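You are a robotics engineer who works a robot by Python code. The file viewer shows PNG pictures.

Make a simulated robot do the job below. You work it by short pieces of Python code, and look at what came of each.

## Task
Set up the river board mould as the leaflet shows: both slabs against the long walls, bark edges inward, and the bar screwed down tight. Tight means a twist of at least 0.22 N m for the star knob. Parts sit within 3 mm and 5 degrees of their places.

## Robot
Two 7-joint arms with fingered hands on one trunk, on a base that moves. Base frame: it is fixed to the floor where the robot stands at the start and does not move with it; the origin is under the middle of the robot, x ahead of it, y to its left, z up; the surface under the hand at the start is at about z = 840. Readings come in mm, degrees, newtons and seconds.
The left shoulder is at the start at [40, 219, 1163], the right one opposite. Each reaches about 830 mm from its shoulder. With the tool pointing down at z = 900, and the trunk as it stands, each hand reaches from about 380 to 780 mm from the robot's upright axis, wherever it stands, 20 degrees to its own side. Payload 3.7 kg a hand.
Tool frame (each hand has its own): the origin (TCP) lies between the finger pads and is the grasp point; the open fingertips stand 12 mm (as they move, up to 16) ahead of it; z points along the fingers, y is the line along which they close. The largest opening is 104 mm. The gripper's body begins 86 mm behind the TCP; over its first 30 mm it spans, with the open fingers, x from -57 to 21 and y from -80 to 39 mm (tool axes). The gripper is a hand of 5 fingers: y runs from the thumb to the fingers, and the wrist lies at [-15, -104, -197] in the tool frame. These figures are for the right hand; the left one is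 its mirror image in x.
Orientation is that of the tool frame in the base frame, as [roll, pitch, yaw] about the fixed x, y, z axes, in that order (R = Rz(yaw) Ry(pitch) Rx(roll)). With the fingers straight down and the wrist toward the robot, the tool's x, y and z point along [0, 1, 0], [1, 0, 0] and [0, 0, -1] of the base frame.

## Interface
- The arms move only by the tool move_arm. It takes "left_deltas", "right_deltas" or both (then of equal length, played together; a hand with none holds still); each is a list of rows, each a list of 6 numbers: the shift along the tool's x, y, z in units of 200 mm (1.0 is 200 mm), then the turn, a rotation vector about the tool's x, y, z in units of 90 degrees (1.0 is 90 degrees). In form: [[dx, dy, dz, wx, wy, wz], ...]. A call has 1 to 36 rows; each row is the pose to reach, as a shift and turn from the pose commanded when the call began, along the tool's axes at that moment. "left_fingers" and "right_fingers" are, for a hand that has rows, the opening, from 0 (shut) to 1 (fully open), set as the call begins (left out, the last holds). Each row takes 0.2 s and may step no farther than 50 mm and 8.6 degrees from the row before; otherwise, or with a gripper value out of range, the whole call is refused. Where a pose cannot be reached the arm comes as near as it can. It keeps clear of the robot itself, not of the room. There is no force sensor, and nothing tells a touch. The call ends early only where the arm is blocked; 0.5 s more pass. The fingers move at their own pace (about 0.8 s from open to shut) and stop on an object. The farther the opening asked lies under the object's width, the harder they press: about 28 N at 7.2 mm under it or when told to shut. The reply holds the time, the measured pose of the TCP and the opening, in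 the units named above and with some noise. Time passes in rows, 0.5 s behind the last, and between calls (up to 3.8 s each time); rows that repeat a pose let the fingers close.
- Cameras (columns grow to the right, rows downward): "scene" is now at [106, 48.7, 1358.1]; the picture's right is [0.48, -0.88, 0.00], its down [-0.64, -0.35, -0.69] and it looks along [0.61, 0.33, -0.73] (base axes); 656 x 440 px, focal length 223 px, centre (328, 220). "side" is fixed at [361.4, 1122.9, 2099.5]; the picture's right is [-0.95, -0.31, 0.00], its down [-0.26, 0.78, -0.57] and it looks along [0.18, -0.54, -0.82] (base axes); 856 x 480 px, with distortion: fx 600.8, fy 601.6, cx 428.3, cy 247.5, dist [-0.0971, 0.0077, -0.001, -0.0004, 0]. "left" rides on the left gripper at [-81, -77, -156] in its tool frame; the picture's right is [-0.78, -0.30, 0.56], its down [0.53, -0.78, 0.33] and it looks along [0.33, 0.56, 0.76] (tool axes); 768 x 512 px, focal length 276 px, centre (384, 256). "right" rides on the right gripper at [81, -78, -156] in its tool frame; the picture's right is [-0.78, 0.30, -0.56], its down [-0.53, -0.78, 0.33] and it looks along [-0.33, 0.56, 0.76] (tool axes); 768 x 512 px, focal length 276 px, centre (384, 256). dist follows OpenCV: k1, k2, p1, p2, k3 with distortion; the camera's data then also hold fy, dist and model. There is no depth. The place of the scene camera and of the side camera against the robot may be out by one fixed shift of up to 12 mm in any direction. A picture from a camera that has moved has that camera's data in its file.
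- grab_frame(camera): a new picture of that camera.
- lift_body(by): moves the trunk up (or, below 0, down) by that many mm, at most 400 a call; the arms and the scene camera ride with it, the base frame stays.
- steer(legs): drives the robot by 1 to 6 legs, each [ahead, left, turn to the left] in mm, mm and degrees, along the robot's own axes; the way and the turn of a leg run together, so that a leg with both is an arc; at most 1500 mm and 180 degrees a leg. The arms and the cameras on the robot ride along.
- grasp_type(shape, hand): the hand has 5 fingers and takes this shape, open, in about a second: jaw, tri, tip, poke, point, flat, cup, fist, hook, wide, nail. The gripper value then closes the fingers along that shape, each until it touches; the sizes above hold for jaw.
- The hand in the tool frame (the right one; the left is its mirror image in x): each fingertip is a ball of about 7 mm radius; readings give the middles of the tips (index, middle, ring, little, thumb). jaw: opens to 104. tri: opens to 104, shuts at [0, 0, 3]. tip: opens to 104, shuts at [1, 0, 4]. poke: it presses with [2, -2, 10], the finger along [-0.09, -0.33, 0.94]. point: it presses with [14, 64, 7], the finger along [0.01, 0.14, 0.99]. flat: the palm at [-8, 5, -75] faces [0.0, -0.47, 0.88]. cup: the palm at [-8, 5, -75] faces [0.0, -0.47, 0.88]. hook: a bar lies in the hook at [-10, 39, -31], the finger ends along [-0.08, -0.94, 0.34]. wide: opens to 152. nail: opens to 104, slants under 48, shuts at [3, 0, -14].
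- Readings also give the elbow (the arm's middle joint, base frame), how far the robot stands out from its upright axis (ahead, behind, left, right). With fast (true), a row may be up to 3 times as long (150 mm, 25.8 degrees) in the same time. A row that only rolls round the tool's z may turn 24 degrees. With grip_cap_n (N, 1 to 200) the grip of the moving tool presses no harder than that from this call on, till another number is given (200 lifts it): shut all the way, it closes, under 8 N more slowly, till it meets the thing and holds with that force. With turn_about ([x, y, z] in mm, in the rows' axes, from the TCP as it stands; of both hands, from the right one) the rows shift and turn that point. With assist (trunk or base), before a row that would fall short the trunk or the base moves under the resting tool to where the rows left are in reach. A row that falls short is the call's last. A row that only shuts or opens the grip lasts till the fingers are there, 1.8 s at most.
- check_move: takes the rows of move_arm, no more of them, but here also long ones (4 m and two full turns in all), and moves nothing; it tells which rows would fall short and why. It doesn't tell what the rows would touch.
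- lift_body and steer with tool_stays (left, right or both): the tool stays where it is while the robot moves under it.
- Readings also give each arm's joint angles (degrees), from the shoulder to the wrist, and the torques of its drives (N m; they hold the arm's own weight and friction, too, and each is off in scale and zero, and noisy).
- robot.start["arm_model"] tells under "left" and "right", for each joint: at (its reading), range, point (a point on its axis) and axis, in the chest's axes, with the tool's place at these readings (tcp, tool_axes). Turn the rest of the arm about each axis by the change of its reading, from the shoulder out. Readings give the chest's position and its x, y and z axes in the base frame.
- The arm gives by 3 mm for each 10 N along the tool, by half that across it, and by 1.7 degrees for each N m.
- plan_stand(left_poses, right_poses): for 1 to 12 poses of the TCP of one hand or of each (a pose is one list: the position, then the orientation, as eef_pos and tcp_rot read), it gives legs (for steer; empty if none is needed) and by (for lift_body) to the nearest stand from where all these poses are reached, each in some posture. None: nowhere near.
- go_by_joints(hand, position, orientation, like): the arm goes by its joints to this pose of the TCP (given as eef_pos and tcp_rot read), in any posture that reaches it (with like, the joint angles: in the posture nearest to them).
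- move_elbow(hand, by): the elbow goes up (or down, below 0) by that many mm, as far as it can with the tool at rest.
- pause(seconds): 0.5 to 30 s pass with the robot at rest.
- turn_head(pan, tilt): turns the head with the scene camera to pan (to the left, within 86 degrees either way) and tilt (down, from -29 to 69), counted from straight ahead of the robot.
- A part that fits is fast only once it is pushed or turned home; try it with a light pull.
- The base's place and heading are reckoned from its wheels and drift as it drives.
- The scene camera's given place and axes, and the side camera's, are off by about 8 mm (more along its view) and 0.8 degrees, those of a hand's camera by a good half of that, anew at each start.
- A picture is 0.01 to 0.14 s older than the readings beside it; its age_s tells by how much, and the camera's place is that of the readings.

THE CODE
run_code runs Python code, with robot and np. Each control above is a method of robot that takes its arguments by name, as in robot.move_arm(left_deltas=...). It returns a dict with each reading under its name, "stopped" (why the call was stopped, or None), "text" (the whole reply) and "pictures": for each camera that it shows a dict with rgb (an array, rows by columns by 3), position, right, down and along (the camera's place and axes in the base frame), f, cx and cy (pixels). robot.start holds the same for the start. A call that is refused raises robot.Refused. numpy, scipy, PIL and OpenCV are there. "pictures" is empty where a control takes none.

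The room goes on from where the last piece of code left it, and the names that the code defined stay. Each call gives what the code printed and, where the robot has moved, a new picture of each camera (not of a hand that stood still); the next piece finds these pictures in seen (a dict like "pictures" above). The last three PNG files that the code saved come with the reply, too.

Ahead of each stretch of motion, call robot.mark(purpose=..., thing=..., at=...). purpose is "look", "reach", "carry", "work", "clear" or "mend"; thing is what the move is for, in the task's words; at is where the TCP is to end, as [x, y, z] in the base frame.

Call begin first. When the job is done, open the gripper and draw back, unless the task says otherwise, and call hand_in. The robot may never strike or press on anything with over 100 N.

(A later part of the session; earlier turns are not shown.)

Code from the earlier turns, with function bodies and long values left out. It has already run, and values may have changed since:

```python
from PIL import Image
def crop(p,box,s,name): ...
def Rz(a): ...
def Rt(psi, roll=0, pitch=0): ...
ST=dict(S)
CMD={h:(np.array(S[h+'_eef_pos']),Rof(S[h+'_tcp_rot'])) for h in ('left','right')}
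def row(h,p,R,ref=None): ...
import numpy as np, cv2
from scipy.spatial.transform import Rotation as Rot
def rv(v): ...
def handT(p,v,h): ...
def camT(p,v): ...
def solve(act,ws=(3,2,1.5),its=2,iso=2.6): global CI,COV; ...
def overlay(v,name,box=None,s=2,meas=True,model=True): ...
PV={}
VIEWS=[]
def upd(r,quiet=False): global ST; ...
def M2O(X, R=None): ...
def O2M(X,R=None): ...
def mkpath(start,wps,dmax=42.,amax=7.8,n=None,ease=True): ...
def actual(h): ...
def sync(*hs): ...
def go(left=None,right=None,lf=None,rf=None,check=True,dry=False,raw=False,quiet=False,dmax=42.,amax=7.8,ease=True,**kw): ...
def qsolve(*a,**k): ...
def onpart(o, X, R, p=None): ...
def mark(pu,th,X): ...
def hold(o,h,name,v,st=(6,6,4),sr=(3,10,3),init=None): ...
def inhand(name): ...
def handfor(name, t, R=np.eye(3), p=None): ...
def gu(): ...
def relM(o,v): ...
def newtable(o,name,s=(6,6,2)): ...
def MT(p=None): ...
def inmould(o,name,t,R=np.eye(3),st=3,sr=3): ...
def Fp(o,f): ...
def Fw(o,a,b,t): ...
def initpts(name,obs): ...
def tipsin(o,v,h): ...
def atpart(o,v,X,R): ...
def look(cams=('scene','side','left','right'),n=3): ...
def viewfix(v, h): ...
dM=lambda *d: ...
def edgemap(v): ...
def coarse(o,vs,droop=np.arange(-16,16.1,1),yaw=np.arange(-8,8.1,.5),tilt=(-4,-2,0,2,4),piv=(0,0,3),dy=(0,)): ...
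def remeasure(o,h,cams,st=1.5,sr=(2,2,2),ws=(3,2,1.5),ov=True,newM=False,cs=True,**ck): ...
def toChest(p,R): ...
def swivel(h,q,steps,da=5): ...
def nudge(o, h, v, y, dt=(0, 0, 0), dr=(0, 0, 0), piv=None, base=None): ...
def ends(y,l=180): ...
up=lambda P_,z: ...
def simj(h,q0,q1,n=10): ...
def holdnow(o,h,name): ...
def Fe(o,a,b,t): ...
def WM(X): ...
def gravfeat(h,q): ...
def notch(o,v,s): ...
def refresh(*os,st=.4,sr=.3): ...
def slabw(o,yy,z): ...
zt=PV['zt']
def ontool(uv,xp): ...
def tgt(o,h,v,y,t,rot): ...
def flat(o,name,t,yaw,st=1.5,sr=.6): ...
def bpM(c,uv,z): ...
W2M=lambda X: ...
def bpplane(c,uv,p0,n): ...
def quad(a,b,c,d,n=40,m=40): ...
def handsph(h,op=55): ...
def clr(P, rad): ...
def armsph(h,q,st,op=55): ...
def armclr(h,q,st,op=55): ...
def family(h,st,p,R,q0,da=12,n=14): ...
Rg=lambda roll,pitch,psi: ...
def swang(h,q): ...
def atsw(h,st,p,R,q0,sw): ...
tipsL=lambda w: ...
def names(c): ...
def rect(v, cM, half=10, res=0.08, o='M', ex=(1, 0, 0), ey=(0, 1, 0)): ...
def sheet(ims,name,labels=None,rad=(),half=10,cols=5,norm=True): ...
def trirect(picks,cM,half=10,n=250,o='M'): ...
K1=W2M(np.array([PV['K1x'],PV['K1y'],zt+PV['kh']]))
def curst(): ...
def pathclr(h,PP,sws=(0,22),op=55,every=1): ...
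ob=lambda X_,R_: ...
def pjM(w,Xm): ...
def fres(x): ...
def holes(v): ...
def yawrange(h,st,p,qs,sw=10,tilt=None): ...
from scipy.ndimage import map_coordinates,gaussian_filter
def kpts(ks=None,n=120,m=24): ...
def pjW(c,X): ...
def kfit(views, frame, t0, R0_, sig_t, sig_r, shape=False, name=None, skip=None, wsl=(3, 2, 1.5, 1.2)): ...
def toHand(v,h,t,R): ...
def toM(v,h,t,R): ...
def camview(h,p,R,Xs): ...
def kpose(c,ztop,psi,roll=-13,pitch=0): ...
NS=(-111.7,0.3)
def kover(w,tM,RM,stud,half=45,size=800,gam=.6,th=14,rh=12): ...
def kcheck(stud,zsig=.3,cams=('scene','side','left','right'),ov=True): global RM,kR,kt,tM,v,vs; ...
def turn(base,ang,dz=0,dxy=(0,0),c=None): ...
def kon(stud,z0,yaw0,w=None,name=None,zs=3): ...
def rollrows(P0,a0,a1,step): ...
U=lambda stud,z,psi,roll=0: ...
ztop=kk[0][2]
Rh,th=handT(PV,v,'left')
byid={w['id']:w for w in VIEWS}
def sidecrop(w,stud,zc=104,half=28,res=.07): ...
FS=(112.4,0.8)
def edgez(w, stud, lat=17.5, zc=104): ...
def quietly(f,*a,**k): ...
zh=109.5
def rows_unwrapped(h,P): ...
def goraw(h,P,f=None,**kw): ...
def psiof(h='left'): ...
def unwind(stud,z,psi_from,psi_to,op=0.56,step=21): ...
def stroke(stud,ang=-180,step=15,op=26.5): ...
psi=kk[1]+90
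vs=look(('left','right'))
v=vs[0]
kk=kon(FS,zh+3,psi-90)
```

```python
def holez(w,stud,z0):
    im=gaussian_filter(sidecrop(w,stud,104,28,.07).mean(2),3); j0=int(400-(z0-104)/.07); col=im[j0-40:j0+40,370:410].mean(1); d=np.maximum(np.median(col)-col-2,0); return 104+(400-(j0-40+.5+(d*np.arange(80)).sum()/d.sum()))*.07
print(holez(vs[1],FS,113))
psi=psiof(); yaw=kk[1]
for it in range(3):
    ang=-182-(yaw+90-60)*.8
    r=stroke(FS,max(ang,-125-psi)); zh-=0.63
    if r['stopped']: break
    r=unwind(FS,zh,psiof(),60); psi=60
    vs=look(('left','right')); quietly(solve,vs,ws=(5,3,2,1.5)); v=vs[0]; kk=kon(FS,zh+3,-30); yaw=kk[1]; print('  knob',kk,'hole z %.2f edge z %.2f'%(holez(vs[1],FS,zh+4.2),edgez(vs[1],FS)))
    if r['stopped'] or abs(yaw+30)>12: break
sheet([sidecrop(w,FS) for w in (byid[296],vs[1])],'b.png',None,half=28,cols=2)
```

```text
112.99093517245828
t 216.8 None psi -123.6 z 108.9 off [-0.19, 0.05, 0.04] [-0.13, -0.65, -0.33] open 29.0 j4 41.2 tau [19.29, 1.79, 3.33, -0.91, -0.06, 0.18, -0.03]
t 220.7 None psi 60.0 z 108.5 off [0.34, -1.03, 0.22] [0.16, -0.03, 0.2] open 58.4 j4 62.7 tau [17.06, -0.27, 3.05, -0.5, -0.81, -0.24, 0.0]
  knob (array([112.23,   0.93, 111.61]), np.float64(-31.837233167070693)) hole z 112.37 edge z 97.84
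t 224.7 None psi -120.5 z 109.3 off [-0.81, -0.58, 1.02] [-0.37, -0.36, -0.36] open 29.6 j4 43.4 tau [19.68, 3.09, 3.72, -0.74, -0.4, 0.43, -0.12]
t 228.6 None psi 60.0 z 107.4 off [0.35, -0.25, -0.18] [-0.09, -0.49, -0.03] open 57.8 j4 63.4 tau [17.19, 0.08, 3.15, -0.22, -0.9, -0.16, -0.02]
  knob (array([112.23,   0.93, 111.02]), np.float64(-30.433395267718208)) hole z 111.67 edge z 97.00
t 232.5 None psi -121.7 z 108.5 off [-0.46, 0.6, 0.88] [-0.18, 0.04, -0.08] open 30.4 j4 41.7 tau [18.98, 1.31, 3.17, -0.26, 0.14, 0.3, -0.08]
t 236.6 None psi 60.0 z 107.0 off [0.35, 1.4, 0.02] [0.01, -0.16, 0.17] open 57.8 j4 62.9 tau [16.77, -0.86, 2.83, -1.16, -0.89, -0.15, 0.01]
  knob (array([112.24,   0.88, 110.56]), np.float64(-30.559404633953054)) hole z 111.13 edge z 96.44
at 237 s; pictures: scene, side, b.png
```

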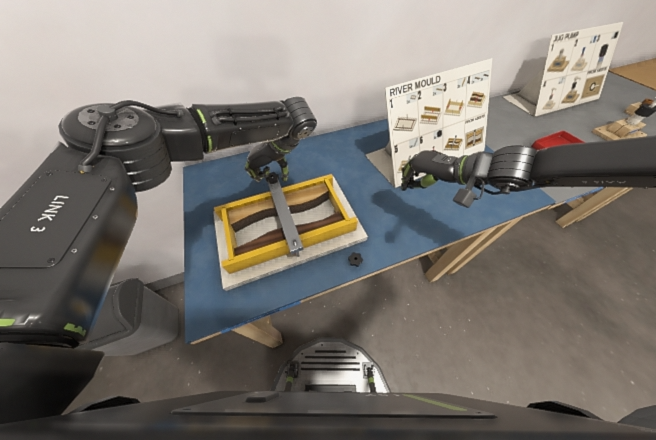

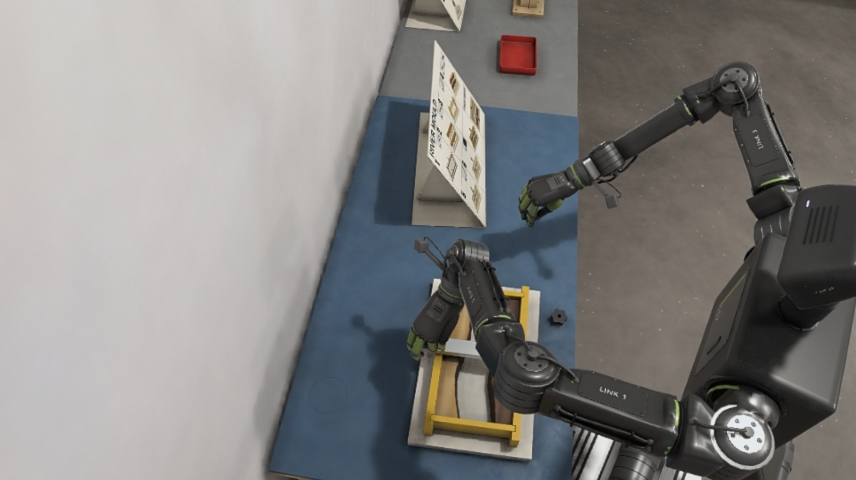

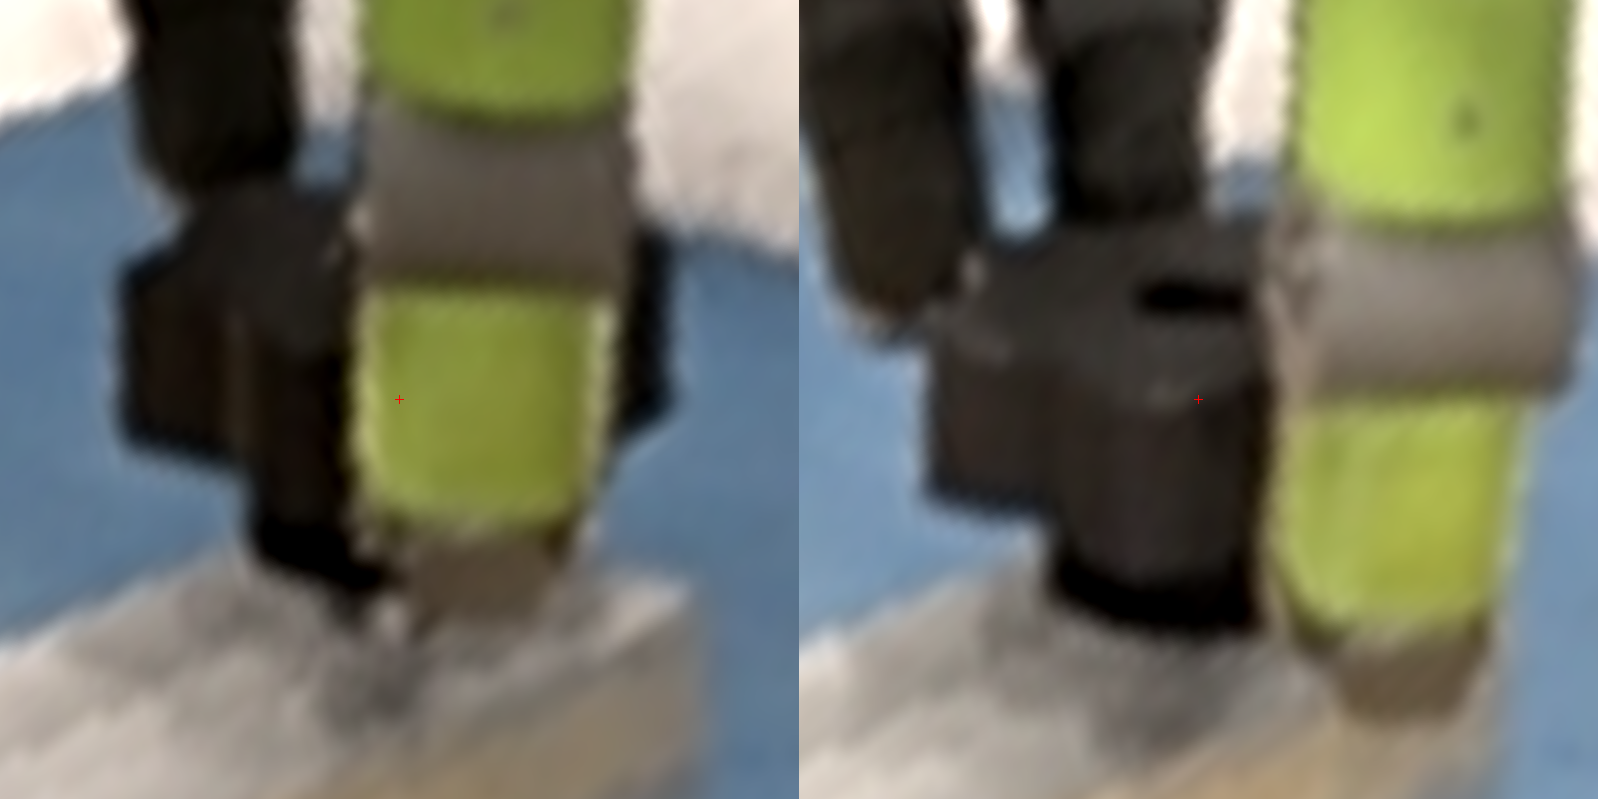

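```python
for it in range(2):
    ang=-181.5-(yaw+30)*.8
    r=stroke(FS,max(ang,-125-psi)); zh-=0.63
    if r['stopped']: break
    r=unwind(FS,zh,psiof(),60); psi=60
    vs=look(('left','right')); quietly(solve,vs,ws=(5,3,2,1.5)); v=vs[0]; kk=kon(FS,zh+3,-30); yaw=kk[1]; print('  knob',kk,'hole z %.2f edge z %.2f'%(holez(vs[1],FS,zh+4.2),edgez(vs[1],FS)))
    if r['stopped'] or abs(yaw+30)>10: break
inmould('BAR','BARm5_',(0.2,0.9,55.9),Rz(-90),st=.7,sr=.4)
vs=look(); quietly(solve,vs,ws=(4,3,2,1.5)); relM('BAR',vs[3]); holes(vs[3])
sheet([sidecrop(vs[3],FS),sidecrop(vs[0],FS)],'b.png',None,half=28,cols=2)
```

```text
t 240.6 None psi -121.1 z 106.6 off [-0.21, -1.4, -0.4] [-0.01, -0.19, -0.2] open 28.5 j4 41.9 tau [18.78, 1.88, 2.97, -1.12, -0.38, 0.47, -0.13]
t 244.5 None psi 60.0 z 107.0 off [0.84, 0.2, 0.61] [-0.09, -0.24, 0.21] open 58.4 j4 63.1 tau [17.24, 0.05, 3.25, -0.87, -0.83, -0.29, 0.04]
  knob (array([112.3 ,   0.88, 109.76]), np.float64(-30.629519032348433)) hole z 110.48 edge z 95.81
t 248.5 None psi -121.0 z 106.2 off [-0.48, -0.27, -0.15] [-0.16, -0.62, -0.37] open 29.5 j4 43.2 tau [17.99, 2.77, 3.01, -0.95, -0.54, 0.14, -0.07]
t 252.4 None psi 60.0 z 105.8 off [0.67, -0.28, 0.09] [-0.03, -0.19, 0.05] open 57.1 j4 63.1 tau [17.25, -0.87, 3.25, -0.07, -0.75, -0.27, 0.05]
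  knob (array([112.14,   0.91, 109.08]), np.float64(-30.545479136524516)) hole z 109.82 edge z 95.11
BAR in mould: [0.68, 0.97, 55.8, 0.33, -0.01, -0.04] sd [0.32, 0.21, 0.19, 0.25, 0.13, 0.12]
near hole bottom [-111.13    0.95   73.62] top [-111.13    0.86   89.22]
far hole bottom [112.47   0.79  73.64] top [112.47   0.71  89.24]
at 252 s; pictures: scene, side, b.png
```

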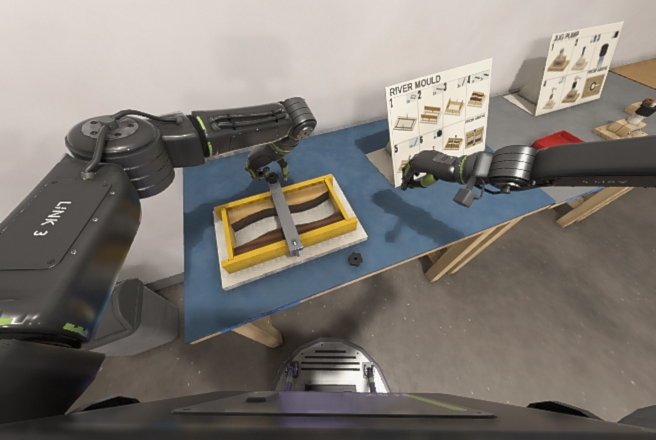

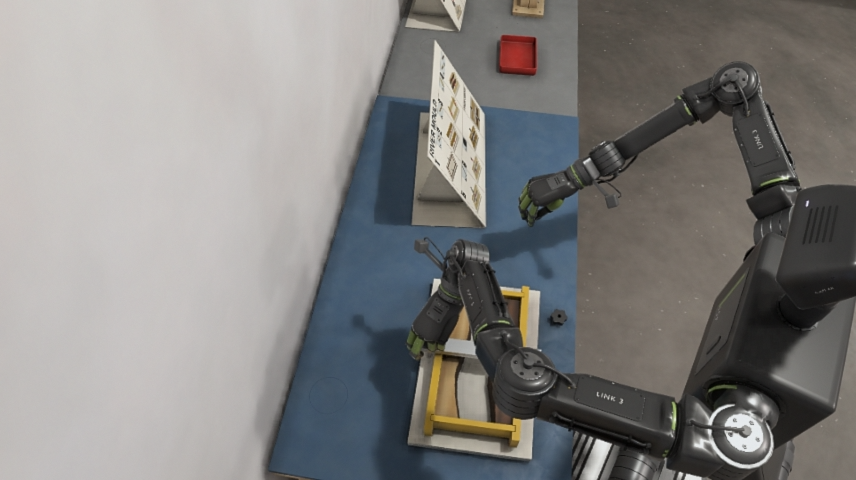

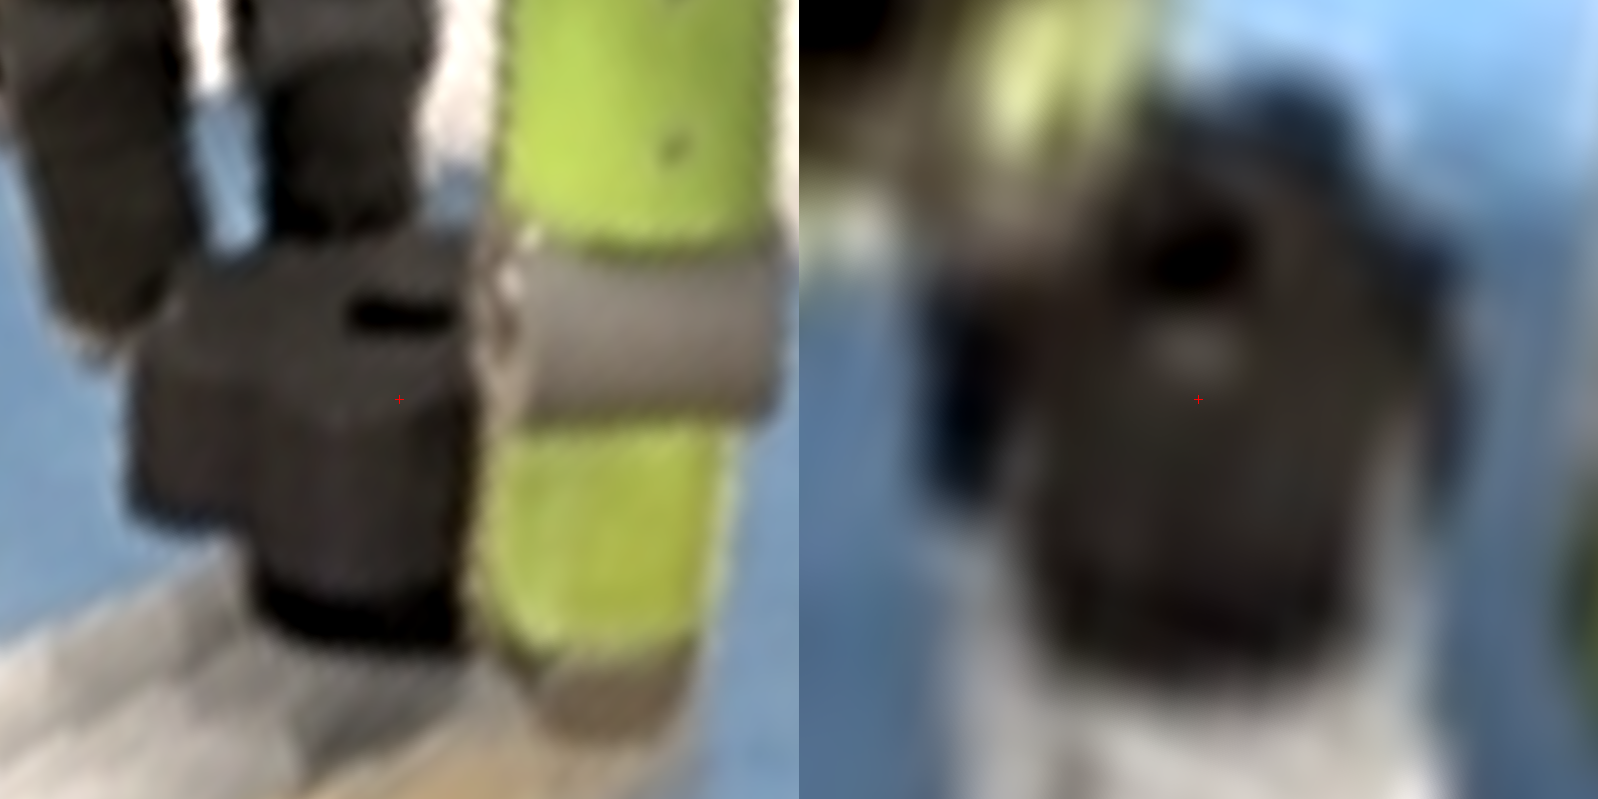

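```python
r=stroke(FS,-154,step=13); print(r['left_fingertips'])
inmould('BAR','BARm6_',(0.4,0.9,55.85),Rz(-90),st=.7,sr=.4)
vs=look(); quietly(solve,vs,ws=(4,3,2,1.5)); v=vs[2]; relM('BAR',v); holes(v); kk=kon(FS,109,-4,name='c.png'); print(kk,psiof())
sheet([sidecrop(vs[3],FS)],'b.png',None,half=28,cols=1)
```

```text
t 256.3 None psi -94.0 z 106.6 off [0.36, -0.14, 0.89] [-0.08, 0.13, -0.39] open 29.5 j4 64.8 tau [16.8, 1.75, 5.02, -1.2, -0.21, 0.56, -0.12]
[[-8.5, 21.9, 4.3], [8.3, 23.9, 3.5], [24.9, -4.2, -64.5], [36.5, -4.8, -70.4], [0.1, -21.9, 2.7]]
BAR in mould: [0.32, 0.96, 55.75, 0.38, 0.04, 0.02] sd [0.21, 0.16, 0.16, 0.24, 0.08, 0.06]
near hole bottom [-111.47    0.81   73.65] top [-111.46    0.7    89.25]
far hole bottom [112.13   0.87  73.51] top [112.14   0.77  89.11]
(array([112.05,  -0.54, 109.15]), np.float64(-3.940969238373925)) -94.00158658505686
at 256 s; pictures: scene, left, side, c.png, b.png
```

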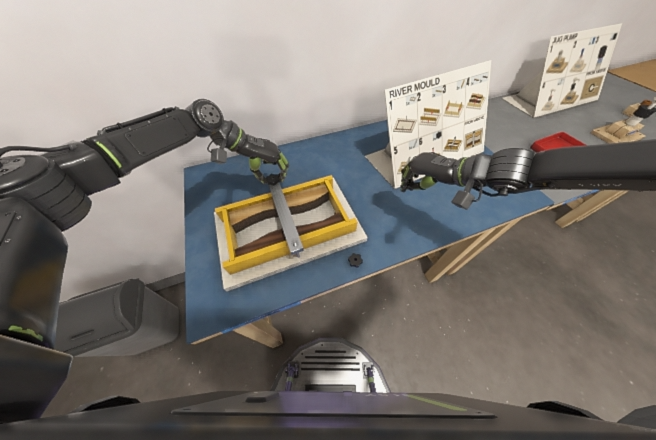

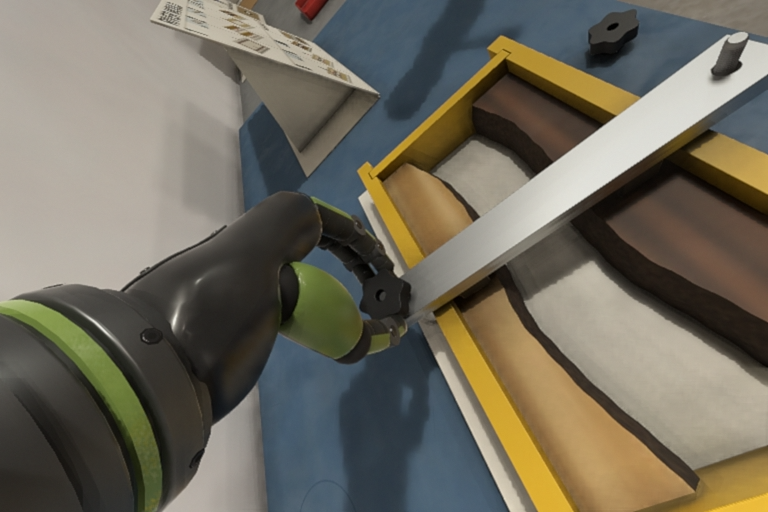

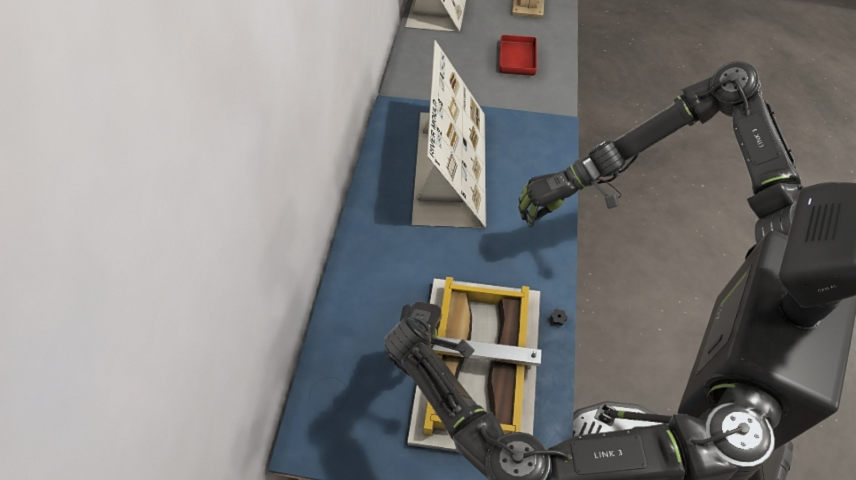

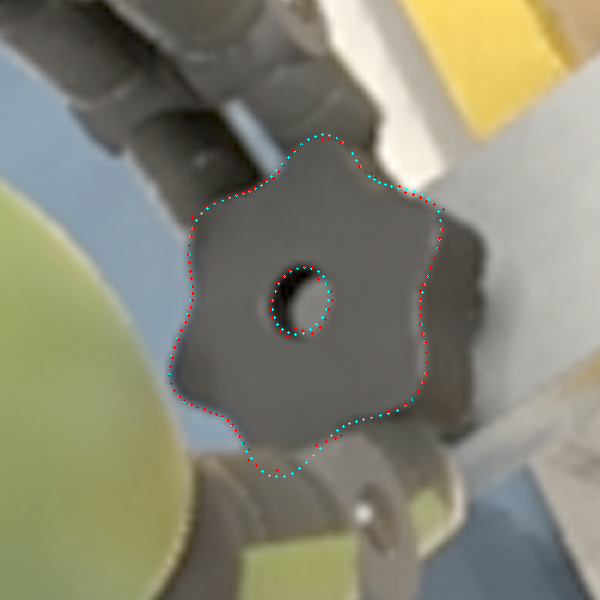

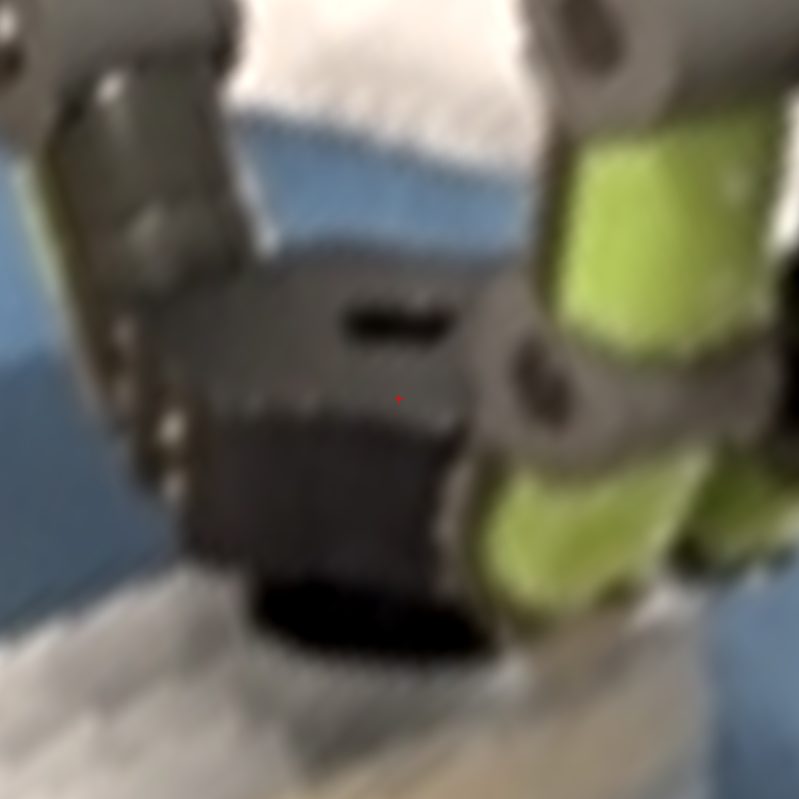

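```python
t_,R_,_,sd=kfit([vs[2],vs[3],byid[272]],'M',K1,Rz(-4),[1,1,.3],[.01,.01,3],name='c.png'); K1t,K1R=t_,R_; ya=np.degrees(np.arctan2(R_[1,0],R_[0,0])); print(t_,ya)
ps1=ya-90; gK1=U(K1t,16.6,ps1)
LP=[U(FS,122,-94),U((85,-12),140,-94),U((-30,-75),140,ps1),U((-140,-128),112,ps1),U((K1t[0]-2,K1t[1]),60,ps1),gK1]
PPd=go(left=LP,dry=True,dmax=38)
mark('reach','star knob',gK1[0])
r=go(left=[CMD['left']]+PPd['left'],lf=0.55,raw=True)
vs=look(); quietly(solve,vs,ws=(4,3,2,1.5)); v=vs[2]; Rh,th=handT(PV,v,'left'); print('TCP in M',W2M(th))
t_,R_,_,sd=kfit([vs[2]],'M',K1t,K1R,[2,2,.02],[.01,.01,3],name='b.png'); print(t_)
```

```text
[-175.49 -140.08   19.94] -3.921623662768865
13 rows: every row is in reach
t 260.9 stopped None
left 14 rows; at M [-173.71 -139.25  858.07] off cmd (M axes) [1.78, 0.83, -0.46] [0.12, -0.11, -0.25] open 57.0 q [80.3, 19.7, -112.5, 105.7, 52.6, -34.4, 32.3] tau [13.51, -0.88, 4.84, 1.42, -0.29, 0.63, -0.01]
TCP in M [-174.72 -139.22   16.11]
[-176.46 -139.91   19.94]
at 261 s; pictures: scene, left, side, c.png, b.png
```

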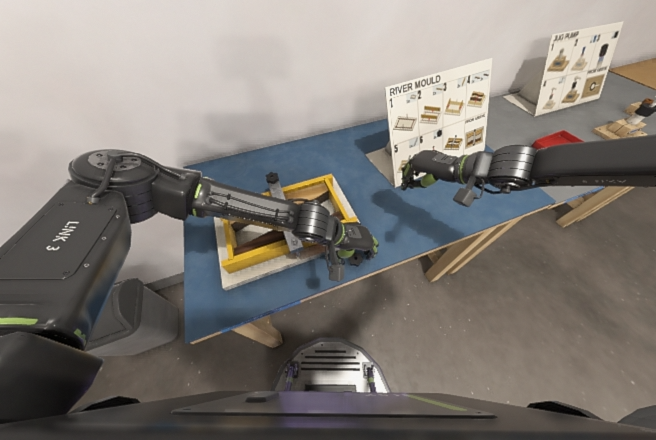

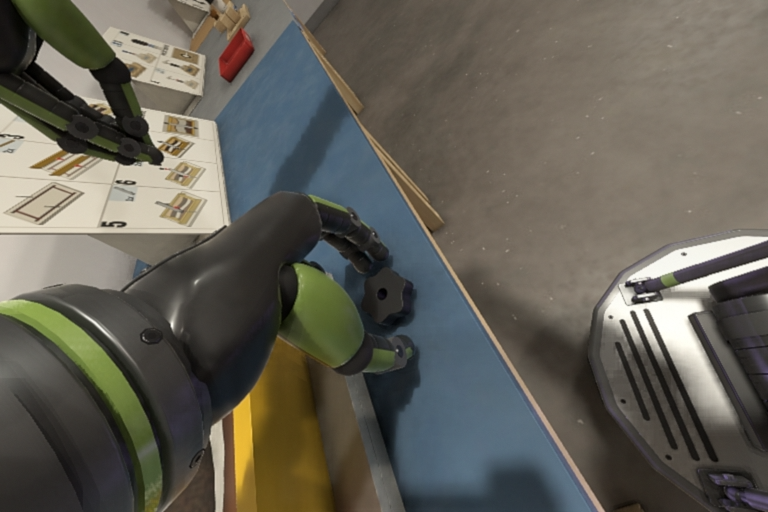

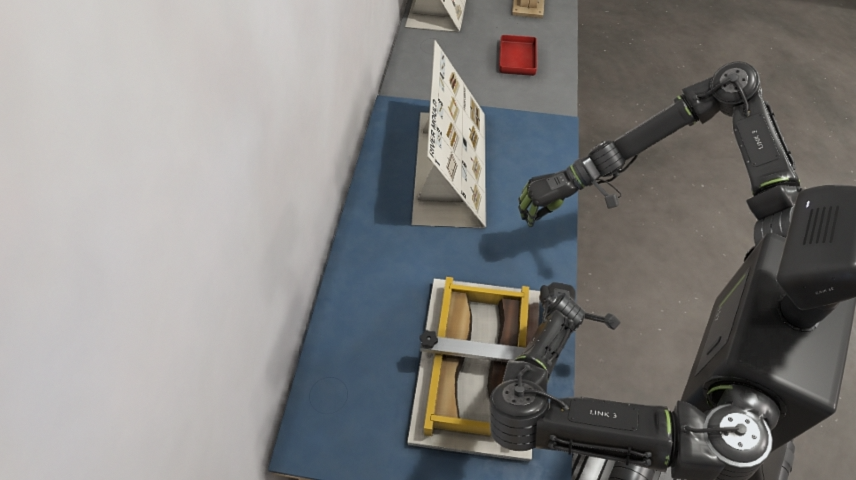

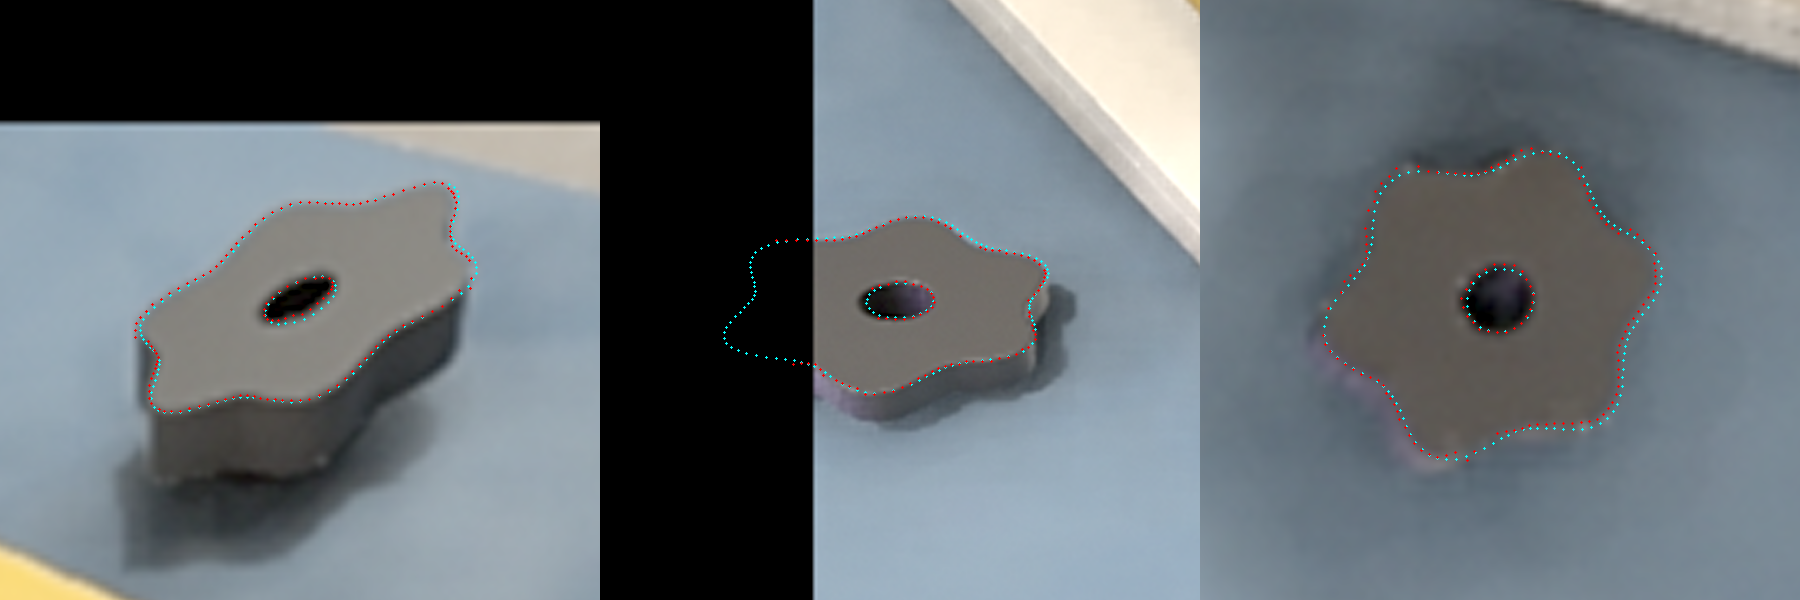

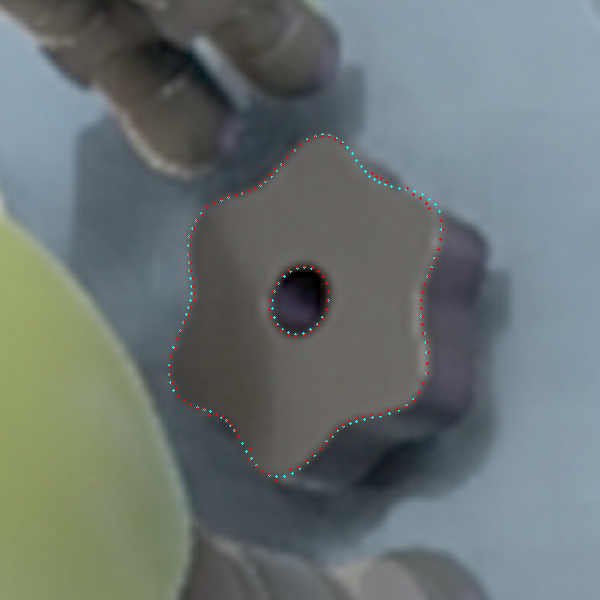

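```python
X,Q=CMD['left']; Pn=(X+dM(-1.3,-0.5,0.3),Q)
mark('reach','star knob',Pn[0])
r=go(left=[Pn]*2,lf=26.5/104,raw=True); print(r['left_fingertips'])
vs=look(('left','right')); quietly(solve,vs); v=vs[0]
t_,R_,_,sd=kfit([v],'M',np.array([-176,-140,19.6]),K1R,[2,2,.02],[1,1,6],name='b.png'); kh_t,kh_R=toHand(v,'left',t_,R_); print(t_,kh_t,kh_R[:,2])
q_=np.array(ST['left_joint angles']); out=[]
for sw in (3,18):
  for sg,rng_ in ((1,range(-90,61,15)),(-1,range(-90,-271,-15))):
    qq=q_
    for ps in rng_:
        q1=atsw('left',curst(),np.array([NS[0],NS[1],zt+112]),Rt(ps),qq,sw)
        if q1 is None: break
        qq=q1; out.append((sw,ps,q1.round(0).tolist()))
for o_ in out: print(o_)
```

```text
t 261.8 stopped None
left 2 rows; at M [-175.16 -140.37  857.96] off cmd (M axes) [1.68, 0.19, -0.87] [0.1, -0.0, -0.16] open 30.4 q [80.2, 19.5, -112.4, 105.7, 52.4, -34.6, 32.5] tau [12.86, -0.4, 4.46, 1.46, -0.41, 0.61, 0.01]
[[-9.8, 21.7, 3.5], [7.4, 22.3, 3.8], [25.2, -6.9, -56.0], [36.0, -8.3, -62.2], [-0.2, -24.4, 3.0]]
[-176.58 -139.88   19.6 ] [-0.49 -0.44 -3.59] [-0.01 -0.   -1.  ]
(3, -90, [82.0, 53.0, -98.0, 124.0, 75.0, -44.0, 6.0])
(3, -75, [81.0, 53.0, -98.0, 129.0, 57.0, -49.0, 33.0])
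(3, -60, [82.0, 51.0, -99.0, 133.0, 45.0, -58.0, 57.0])
(3, -45, [82.0, 46.0, -101.0, 135.0, 38.0, -70.0, 77.0])
(3, -30, [83.0, 40.0, -102.0, 136.0, 37.0, -83.0, 94.0])
(3, -15, [84.0, 34.0, -103.0, 134.0, 40.0, -95.0, 110.0])
(3, 0, [83.0, 28.0, -101.0, 131.0, 46.0, -105.0, 124.0])
(3, 15, [85.0, 23.0, -102.0, 126.0, 54.0, -110.0, 139.0])
(3, -90, [82.0, 53.0, -98.0, 124.0, 75.0, -44.0, 6.0])
(3, -105, [82.0, 51.0, -96.0, 118.0, 93.0, -46.0, -22.0])
(3, -120, [82.0, 48.0, -96.0, 112.0, 106.0, -52.0, -44.0])
(3, -135, [83.0, 44.0, -96.0, 105.0, 115.0, -60.0, -62.0])
(3, -150, [83.0, 39.0, -96.0, 100.0, 120.0, -69.0, -77.0])
(3, -165, [84.0, 35.0, -96.0, 94.0, 122.0, -78.0, -89.0])
(3, -180, [84.0, 30.0, -96.0, 90.0, 121.0, -87.0, -101.0])
(3, -195, [83.0, 25.0, -95.0, 87.0, 119.0, -95.0, -111.0])
(3, -210, [84.0, 21.0, -97.0, 86.0, 116.0, -101.0, -122.0])
(3, -225, [84.0, 18.0, -97.0, 86.0, 112.0, -107.0, -132.0])
(3, -240, [84.0, 16.0, -97.0, 88.0, 107.0, -111.0, -142.0])
(3, -255, [85.0, 14.0, -98.0, 92.0, 101.0, -114.0, -152.0])
(18, -90, [101.0, 49.0, -120.0, 124.0, 77.0, -31.0, 11.0])
(18, -75, [101.0, 49.0, -121.0, 129.0, 55.0, -37.0, 44.0])
(18, -60, [101.0, 46.0, -121.0, 133.0, 42.0, -48.0, 70.0])
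(18, -45, [100.0, 41.0, -120.0, 135.0, 38.0, -61.0, 89.0])
(18, -30, [99.0, 35.0, -119.0, 136.0, 39.0, -74.0, 105.0])
(18, -15, [98.0, 29.0, -117.0, 134.0, 45.0, -85.0, 120.0])
(18, 0, [98.0, 23.0, -116.0, 131.0, 53.0, -93.0, 134.0])
(18, 15, [98.0, 19.0, -114.0, 126.0, 62.0, -99.0, 146.0])
(18, 30, [96.0, 16.0, -112.0, 120.0, 70.0, -104.0, 157.0])
(18, 45, [96.0, 13.0, -112.0, 114.0, 80.0, -105.0, 168.0])
(18, -90, [101.0, 49.0, -120.0, 124.0, 77.0, -31.0, 11.0])
(18, -105, [100.0, 48.0, -119.0, 118.0, 102.0, -33.0, -24.0])
(18, -120, [99.0, 45.0, -117.0, 112.0, 119.0, -40.0, -51.0])
(18, -135, [98.0, 41.0, -115.0, 105.0, 128.0, -50.0, -70.0])
(18, -150, [97.0, 37.0, -114.0, 100.0, 132.0, -60.0, -85.0])
(18, -165, [96.0, 32.0, -113.0, 94.0, 133.0, -69.0, -97.0])
(18, -180, [95.0, 27.0, -112.0, 90.0, 132.0, -78.0, -107.0])
(18, -195, [95.0, 23.0, -112.0, 87.0, 130.0, -86.0, -118.0])
(18, -210, [94.0, 19.0, -111.0, 86.0, 126.0, -92.0, -127.0])
(18, -225, [94.0, 16.0, -111.0, 86.0, 122.0, -97.0, -137.0])
(18, -240, [94.0, 13.0, -111.0, 88.0, 116.0, -101.0, -146.0])
(18, -255, [94.0, 12.0, -110.0, 92.0, 110.0, -104.0, -155.0])
(18, -270, [96.0, 10.0, -112.0, 96.0, 104.0, -105.0, -165.0])
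at 262 s; pictures: scene, left, side, b.png
```

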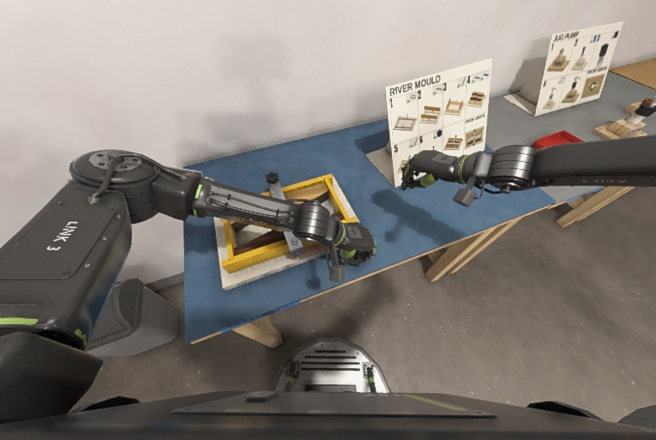

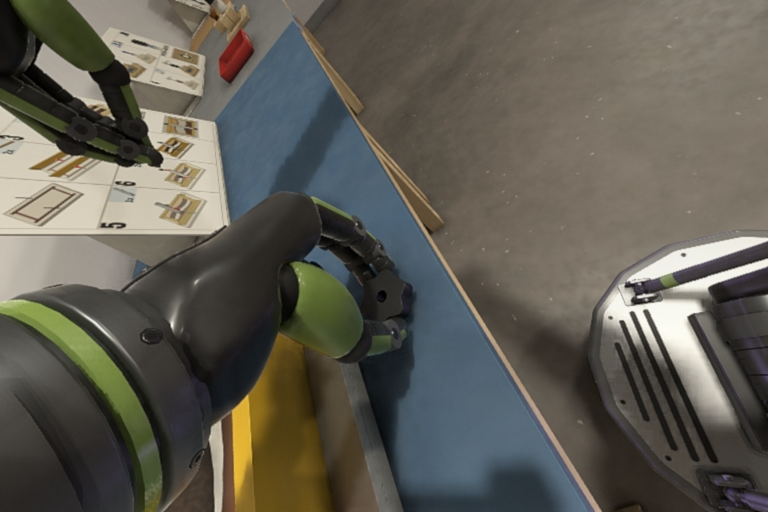

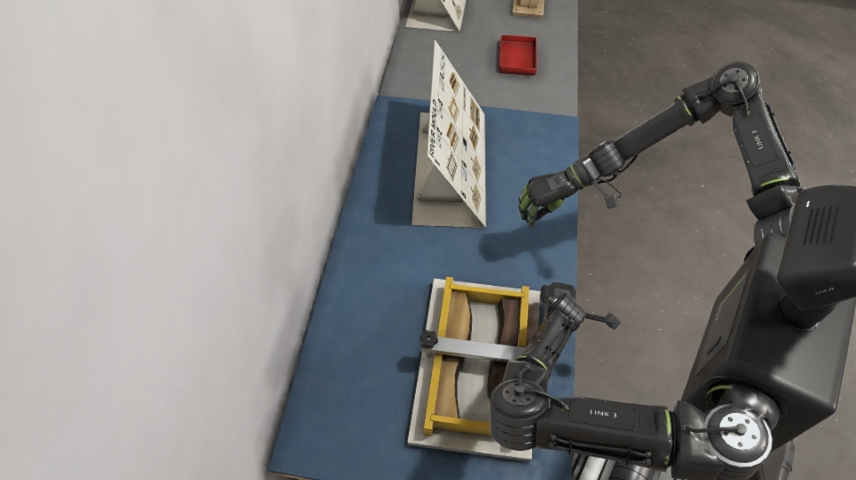

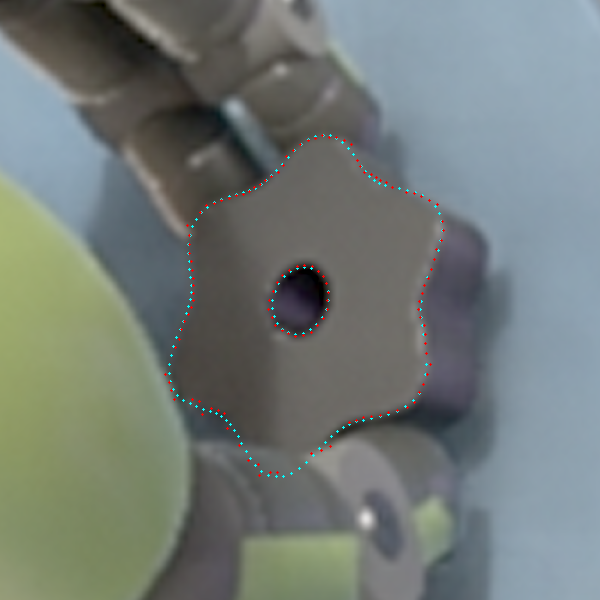

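```python
NS=(-111.6,0.6)
X,Q=CMD['left']
LP=[(X+dM(-1,0,30),Q),kpose((-172,-128),95,-80,0),kpose((-140,-65),140,-45,0),kpose((-115,-8),141,-10,0),kpose(NS,132.5,0,0)]
go(left=LP,dry=True,dmax=34)
mark('carry','star knob',LP[-1][0])
r=go(left=LP,dmax=34); print(r['left_fingertips'])
vs=look(); quietly(solve,vs,ws=(4,3,2,1.5)); v=vs[2]
kt,kR,_,sd=kfit([v],'left',kh_t,kh_R,[3,3,.05],[3,3,8]); tM,RM=toM(v,'left',kt,kR); print('knob in hand',kt,kR[:,2],'in M',tM,RM[:,2],'bottom',tM-19.4*RM[:,2])
Image.fromarray(np.hstack([kover(w,tM,RM,NS,th=12,rh=10.5,size=800) for w in (vs[2],vs[0])])).save('b.png'); crop(vs[3]['c'],(0,0,120,120),6,'c.png')
byid={w['id']:w for w in VIEWS}; ids=[272,299,byid[max(byid)-1-6]['id'],258]; print(ids,[byid[j]['cam'] for j in ids])
sheet([rect(byid[j],(NS[0],NS[1],105.5)) for j in ids],'d.png',ids,rad=(2.9,),cols=4)
```

```text
15 rows: every row is in reach
t 265.3 stopped None
left 15 rows; at M [-110.65    0.55  970.58] off cmd (M axes) [0.5, -0.54, -0.26] [-0.16, 0.07, 0.25] open 28.8 q [87.1, 27.4, -101.3, 131.5, 49.7, -104.7, 125.4] tau [11.53, -0.75, 3.98, 0.57, -0.78, -0.17, -0.04]
[[-8.4, 21.3, 4.4], [8.6, 21.3, 3.9], [25.0, -5.8, -64.6], [36.9, -6.7, -69.9], [-0.2, -24.4, 3.0]]
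knob in hand [-0.36 -0.11 -3.58] [ 0.02  0.   -1.  ] in M [-111.51   -0.34  131.95] [0.   0.02 1.  ] bottom [-111.58   -0.7   112.55]
[272, 299, 329, 258] ['right', 'left', 'left', 'left']
at 265 s; pictures: scene, left, side, b.png, c.png, d.png
```

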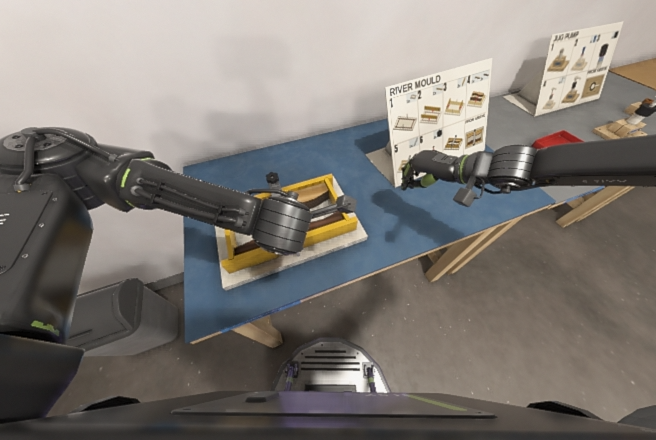

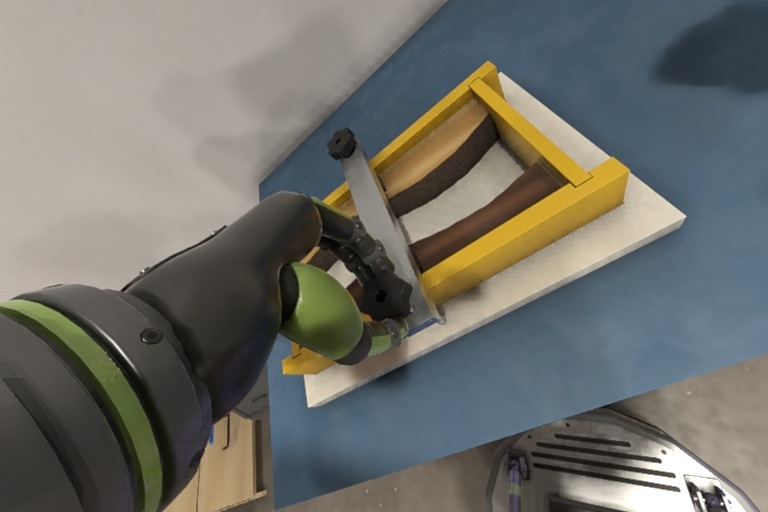

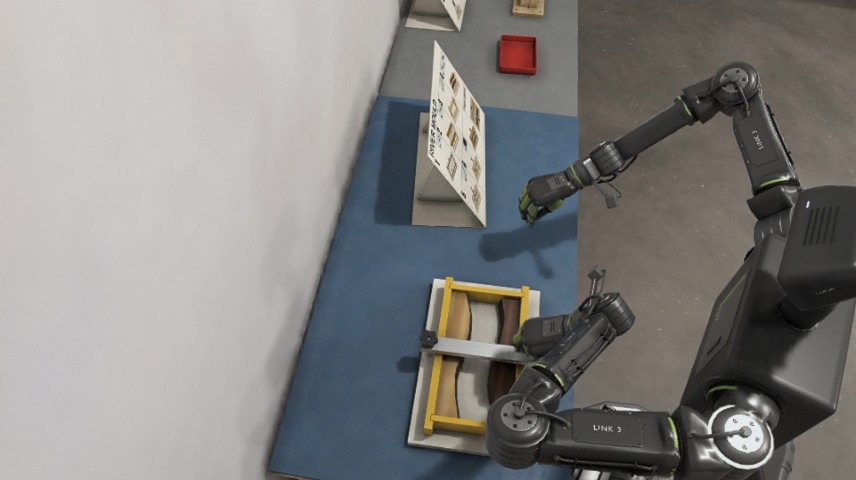

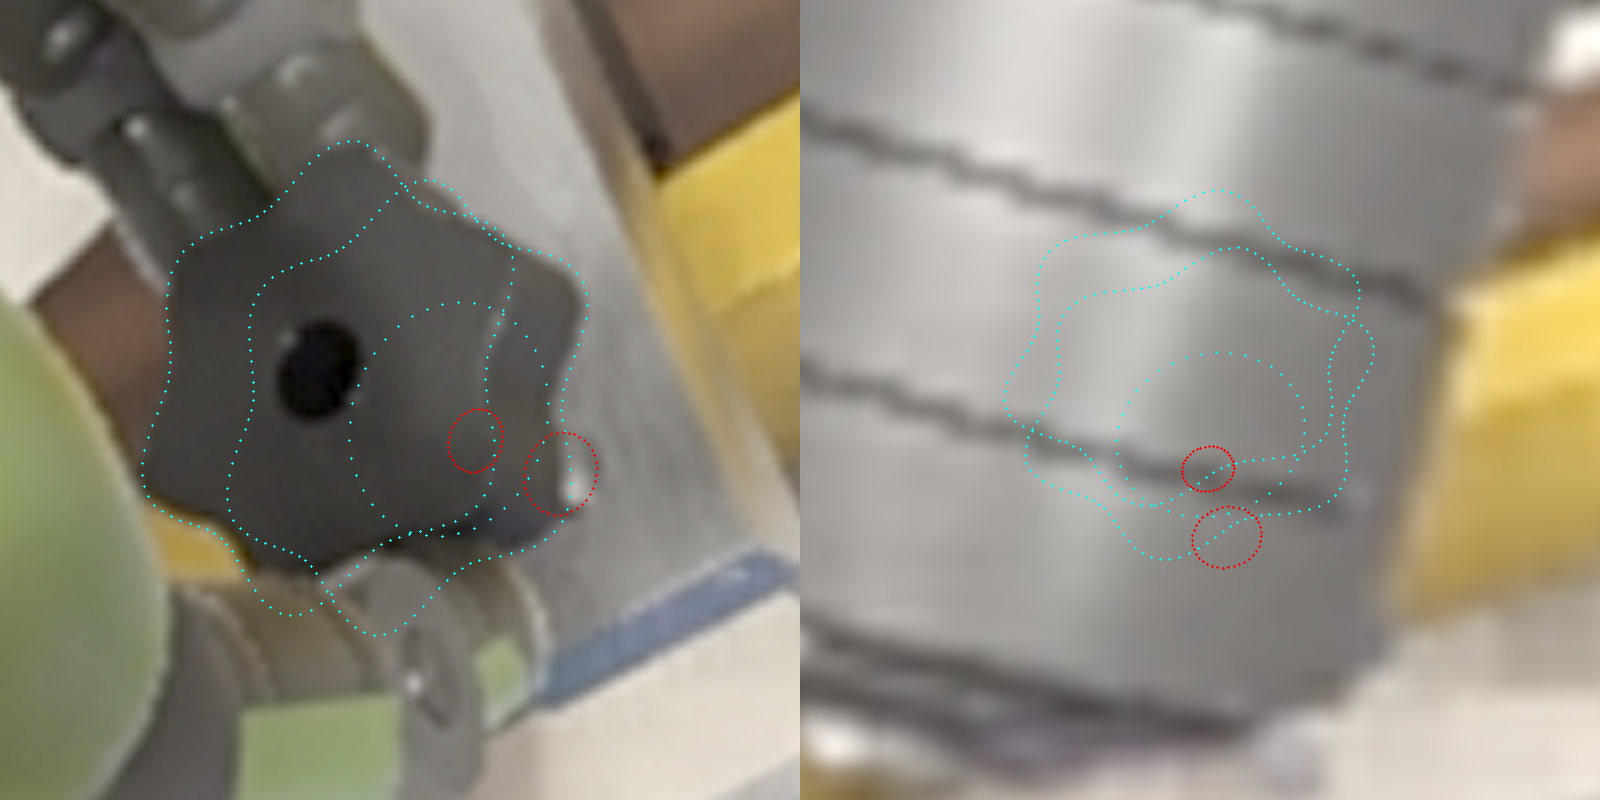

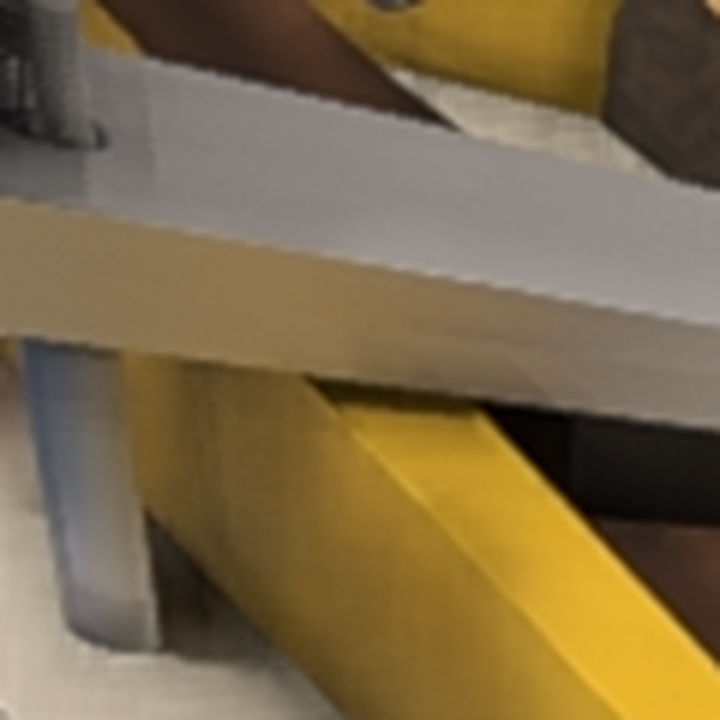

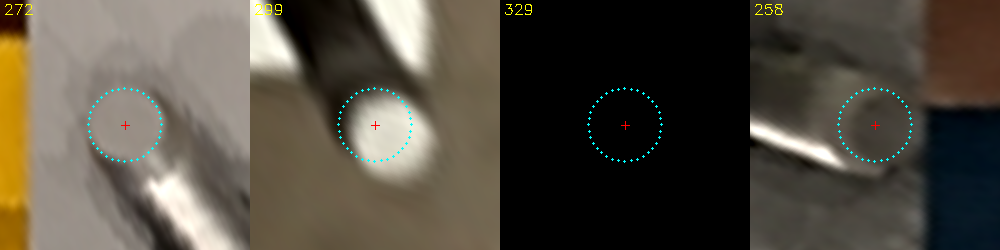

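```python
NS=(-111.6,0.45)
X,Q=CMD['left']
P=[(X+dM(0,0.8,-4),Q),(X+dM(0,0.9,-7.5),Q),(X+dM(0,0.9,-11),Q)]
mark('carry','star knob',P[-1][0])
r=go(left=P,raw=True); print(r['left_fingertips'])
vs=look(('left','right')); quietly(solve,vs); v=vs[0]
kt,kR,_,sd=kfit([v],'left',kh_t,kh_R,[3,3,.05],[3,3,8],name='b.png'); tM,RM=toM(v,'left',kt,kR); print('knob in hand',kt,kR[:,2],'in M',tM,RM[:,2]); crop(vs[1]['c'],(0,0,120,120),6,'c.png')
```

```text
t 266.4 stopped None
left 3 rows; at M [-110.84    1.48  959.88] off cmd (M axes) [0.33, -0.5, 0.04] [-0.09, 0.07, 0.07] open 28.4 q [88.5, 26.9, -105.5, 131.0, 48.8, -101.7, 127.4] tau [11.71, -0.05, 3.76, 1.09, -0.81, -0.26, 0.04]
[[-8.8, 21.4, 4.2], [9.6, 20.8, 3.8], [25.0, -5.8, -64.6], [36.9, -6.7, -69.9], [-0.2, -24.4, 3.0]]
knob in hand [-0.42 -0.29 -3.58] [ 0.03  0.01 -1.  ] in M [-110.9     0.69  121.16] [0.01 0.03 1.  ]
at 266 s; pictures: scene, left, side, b.png, c.png
```

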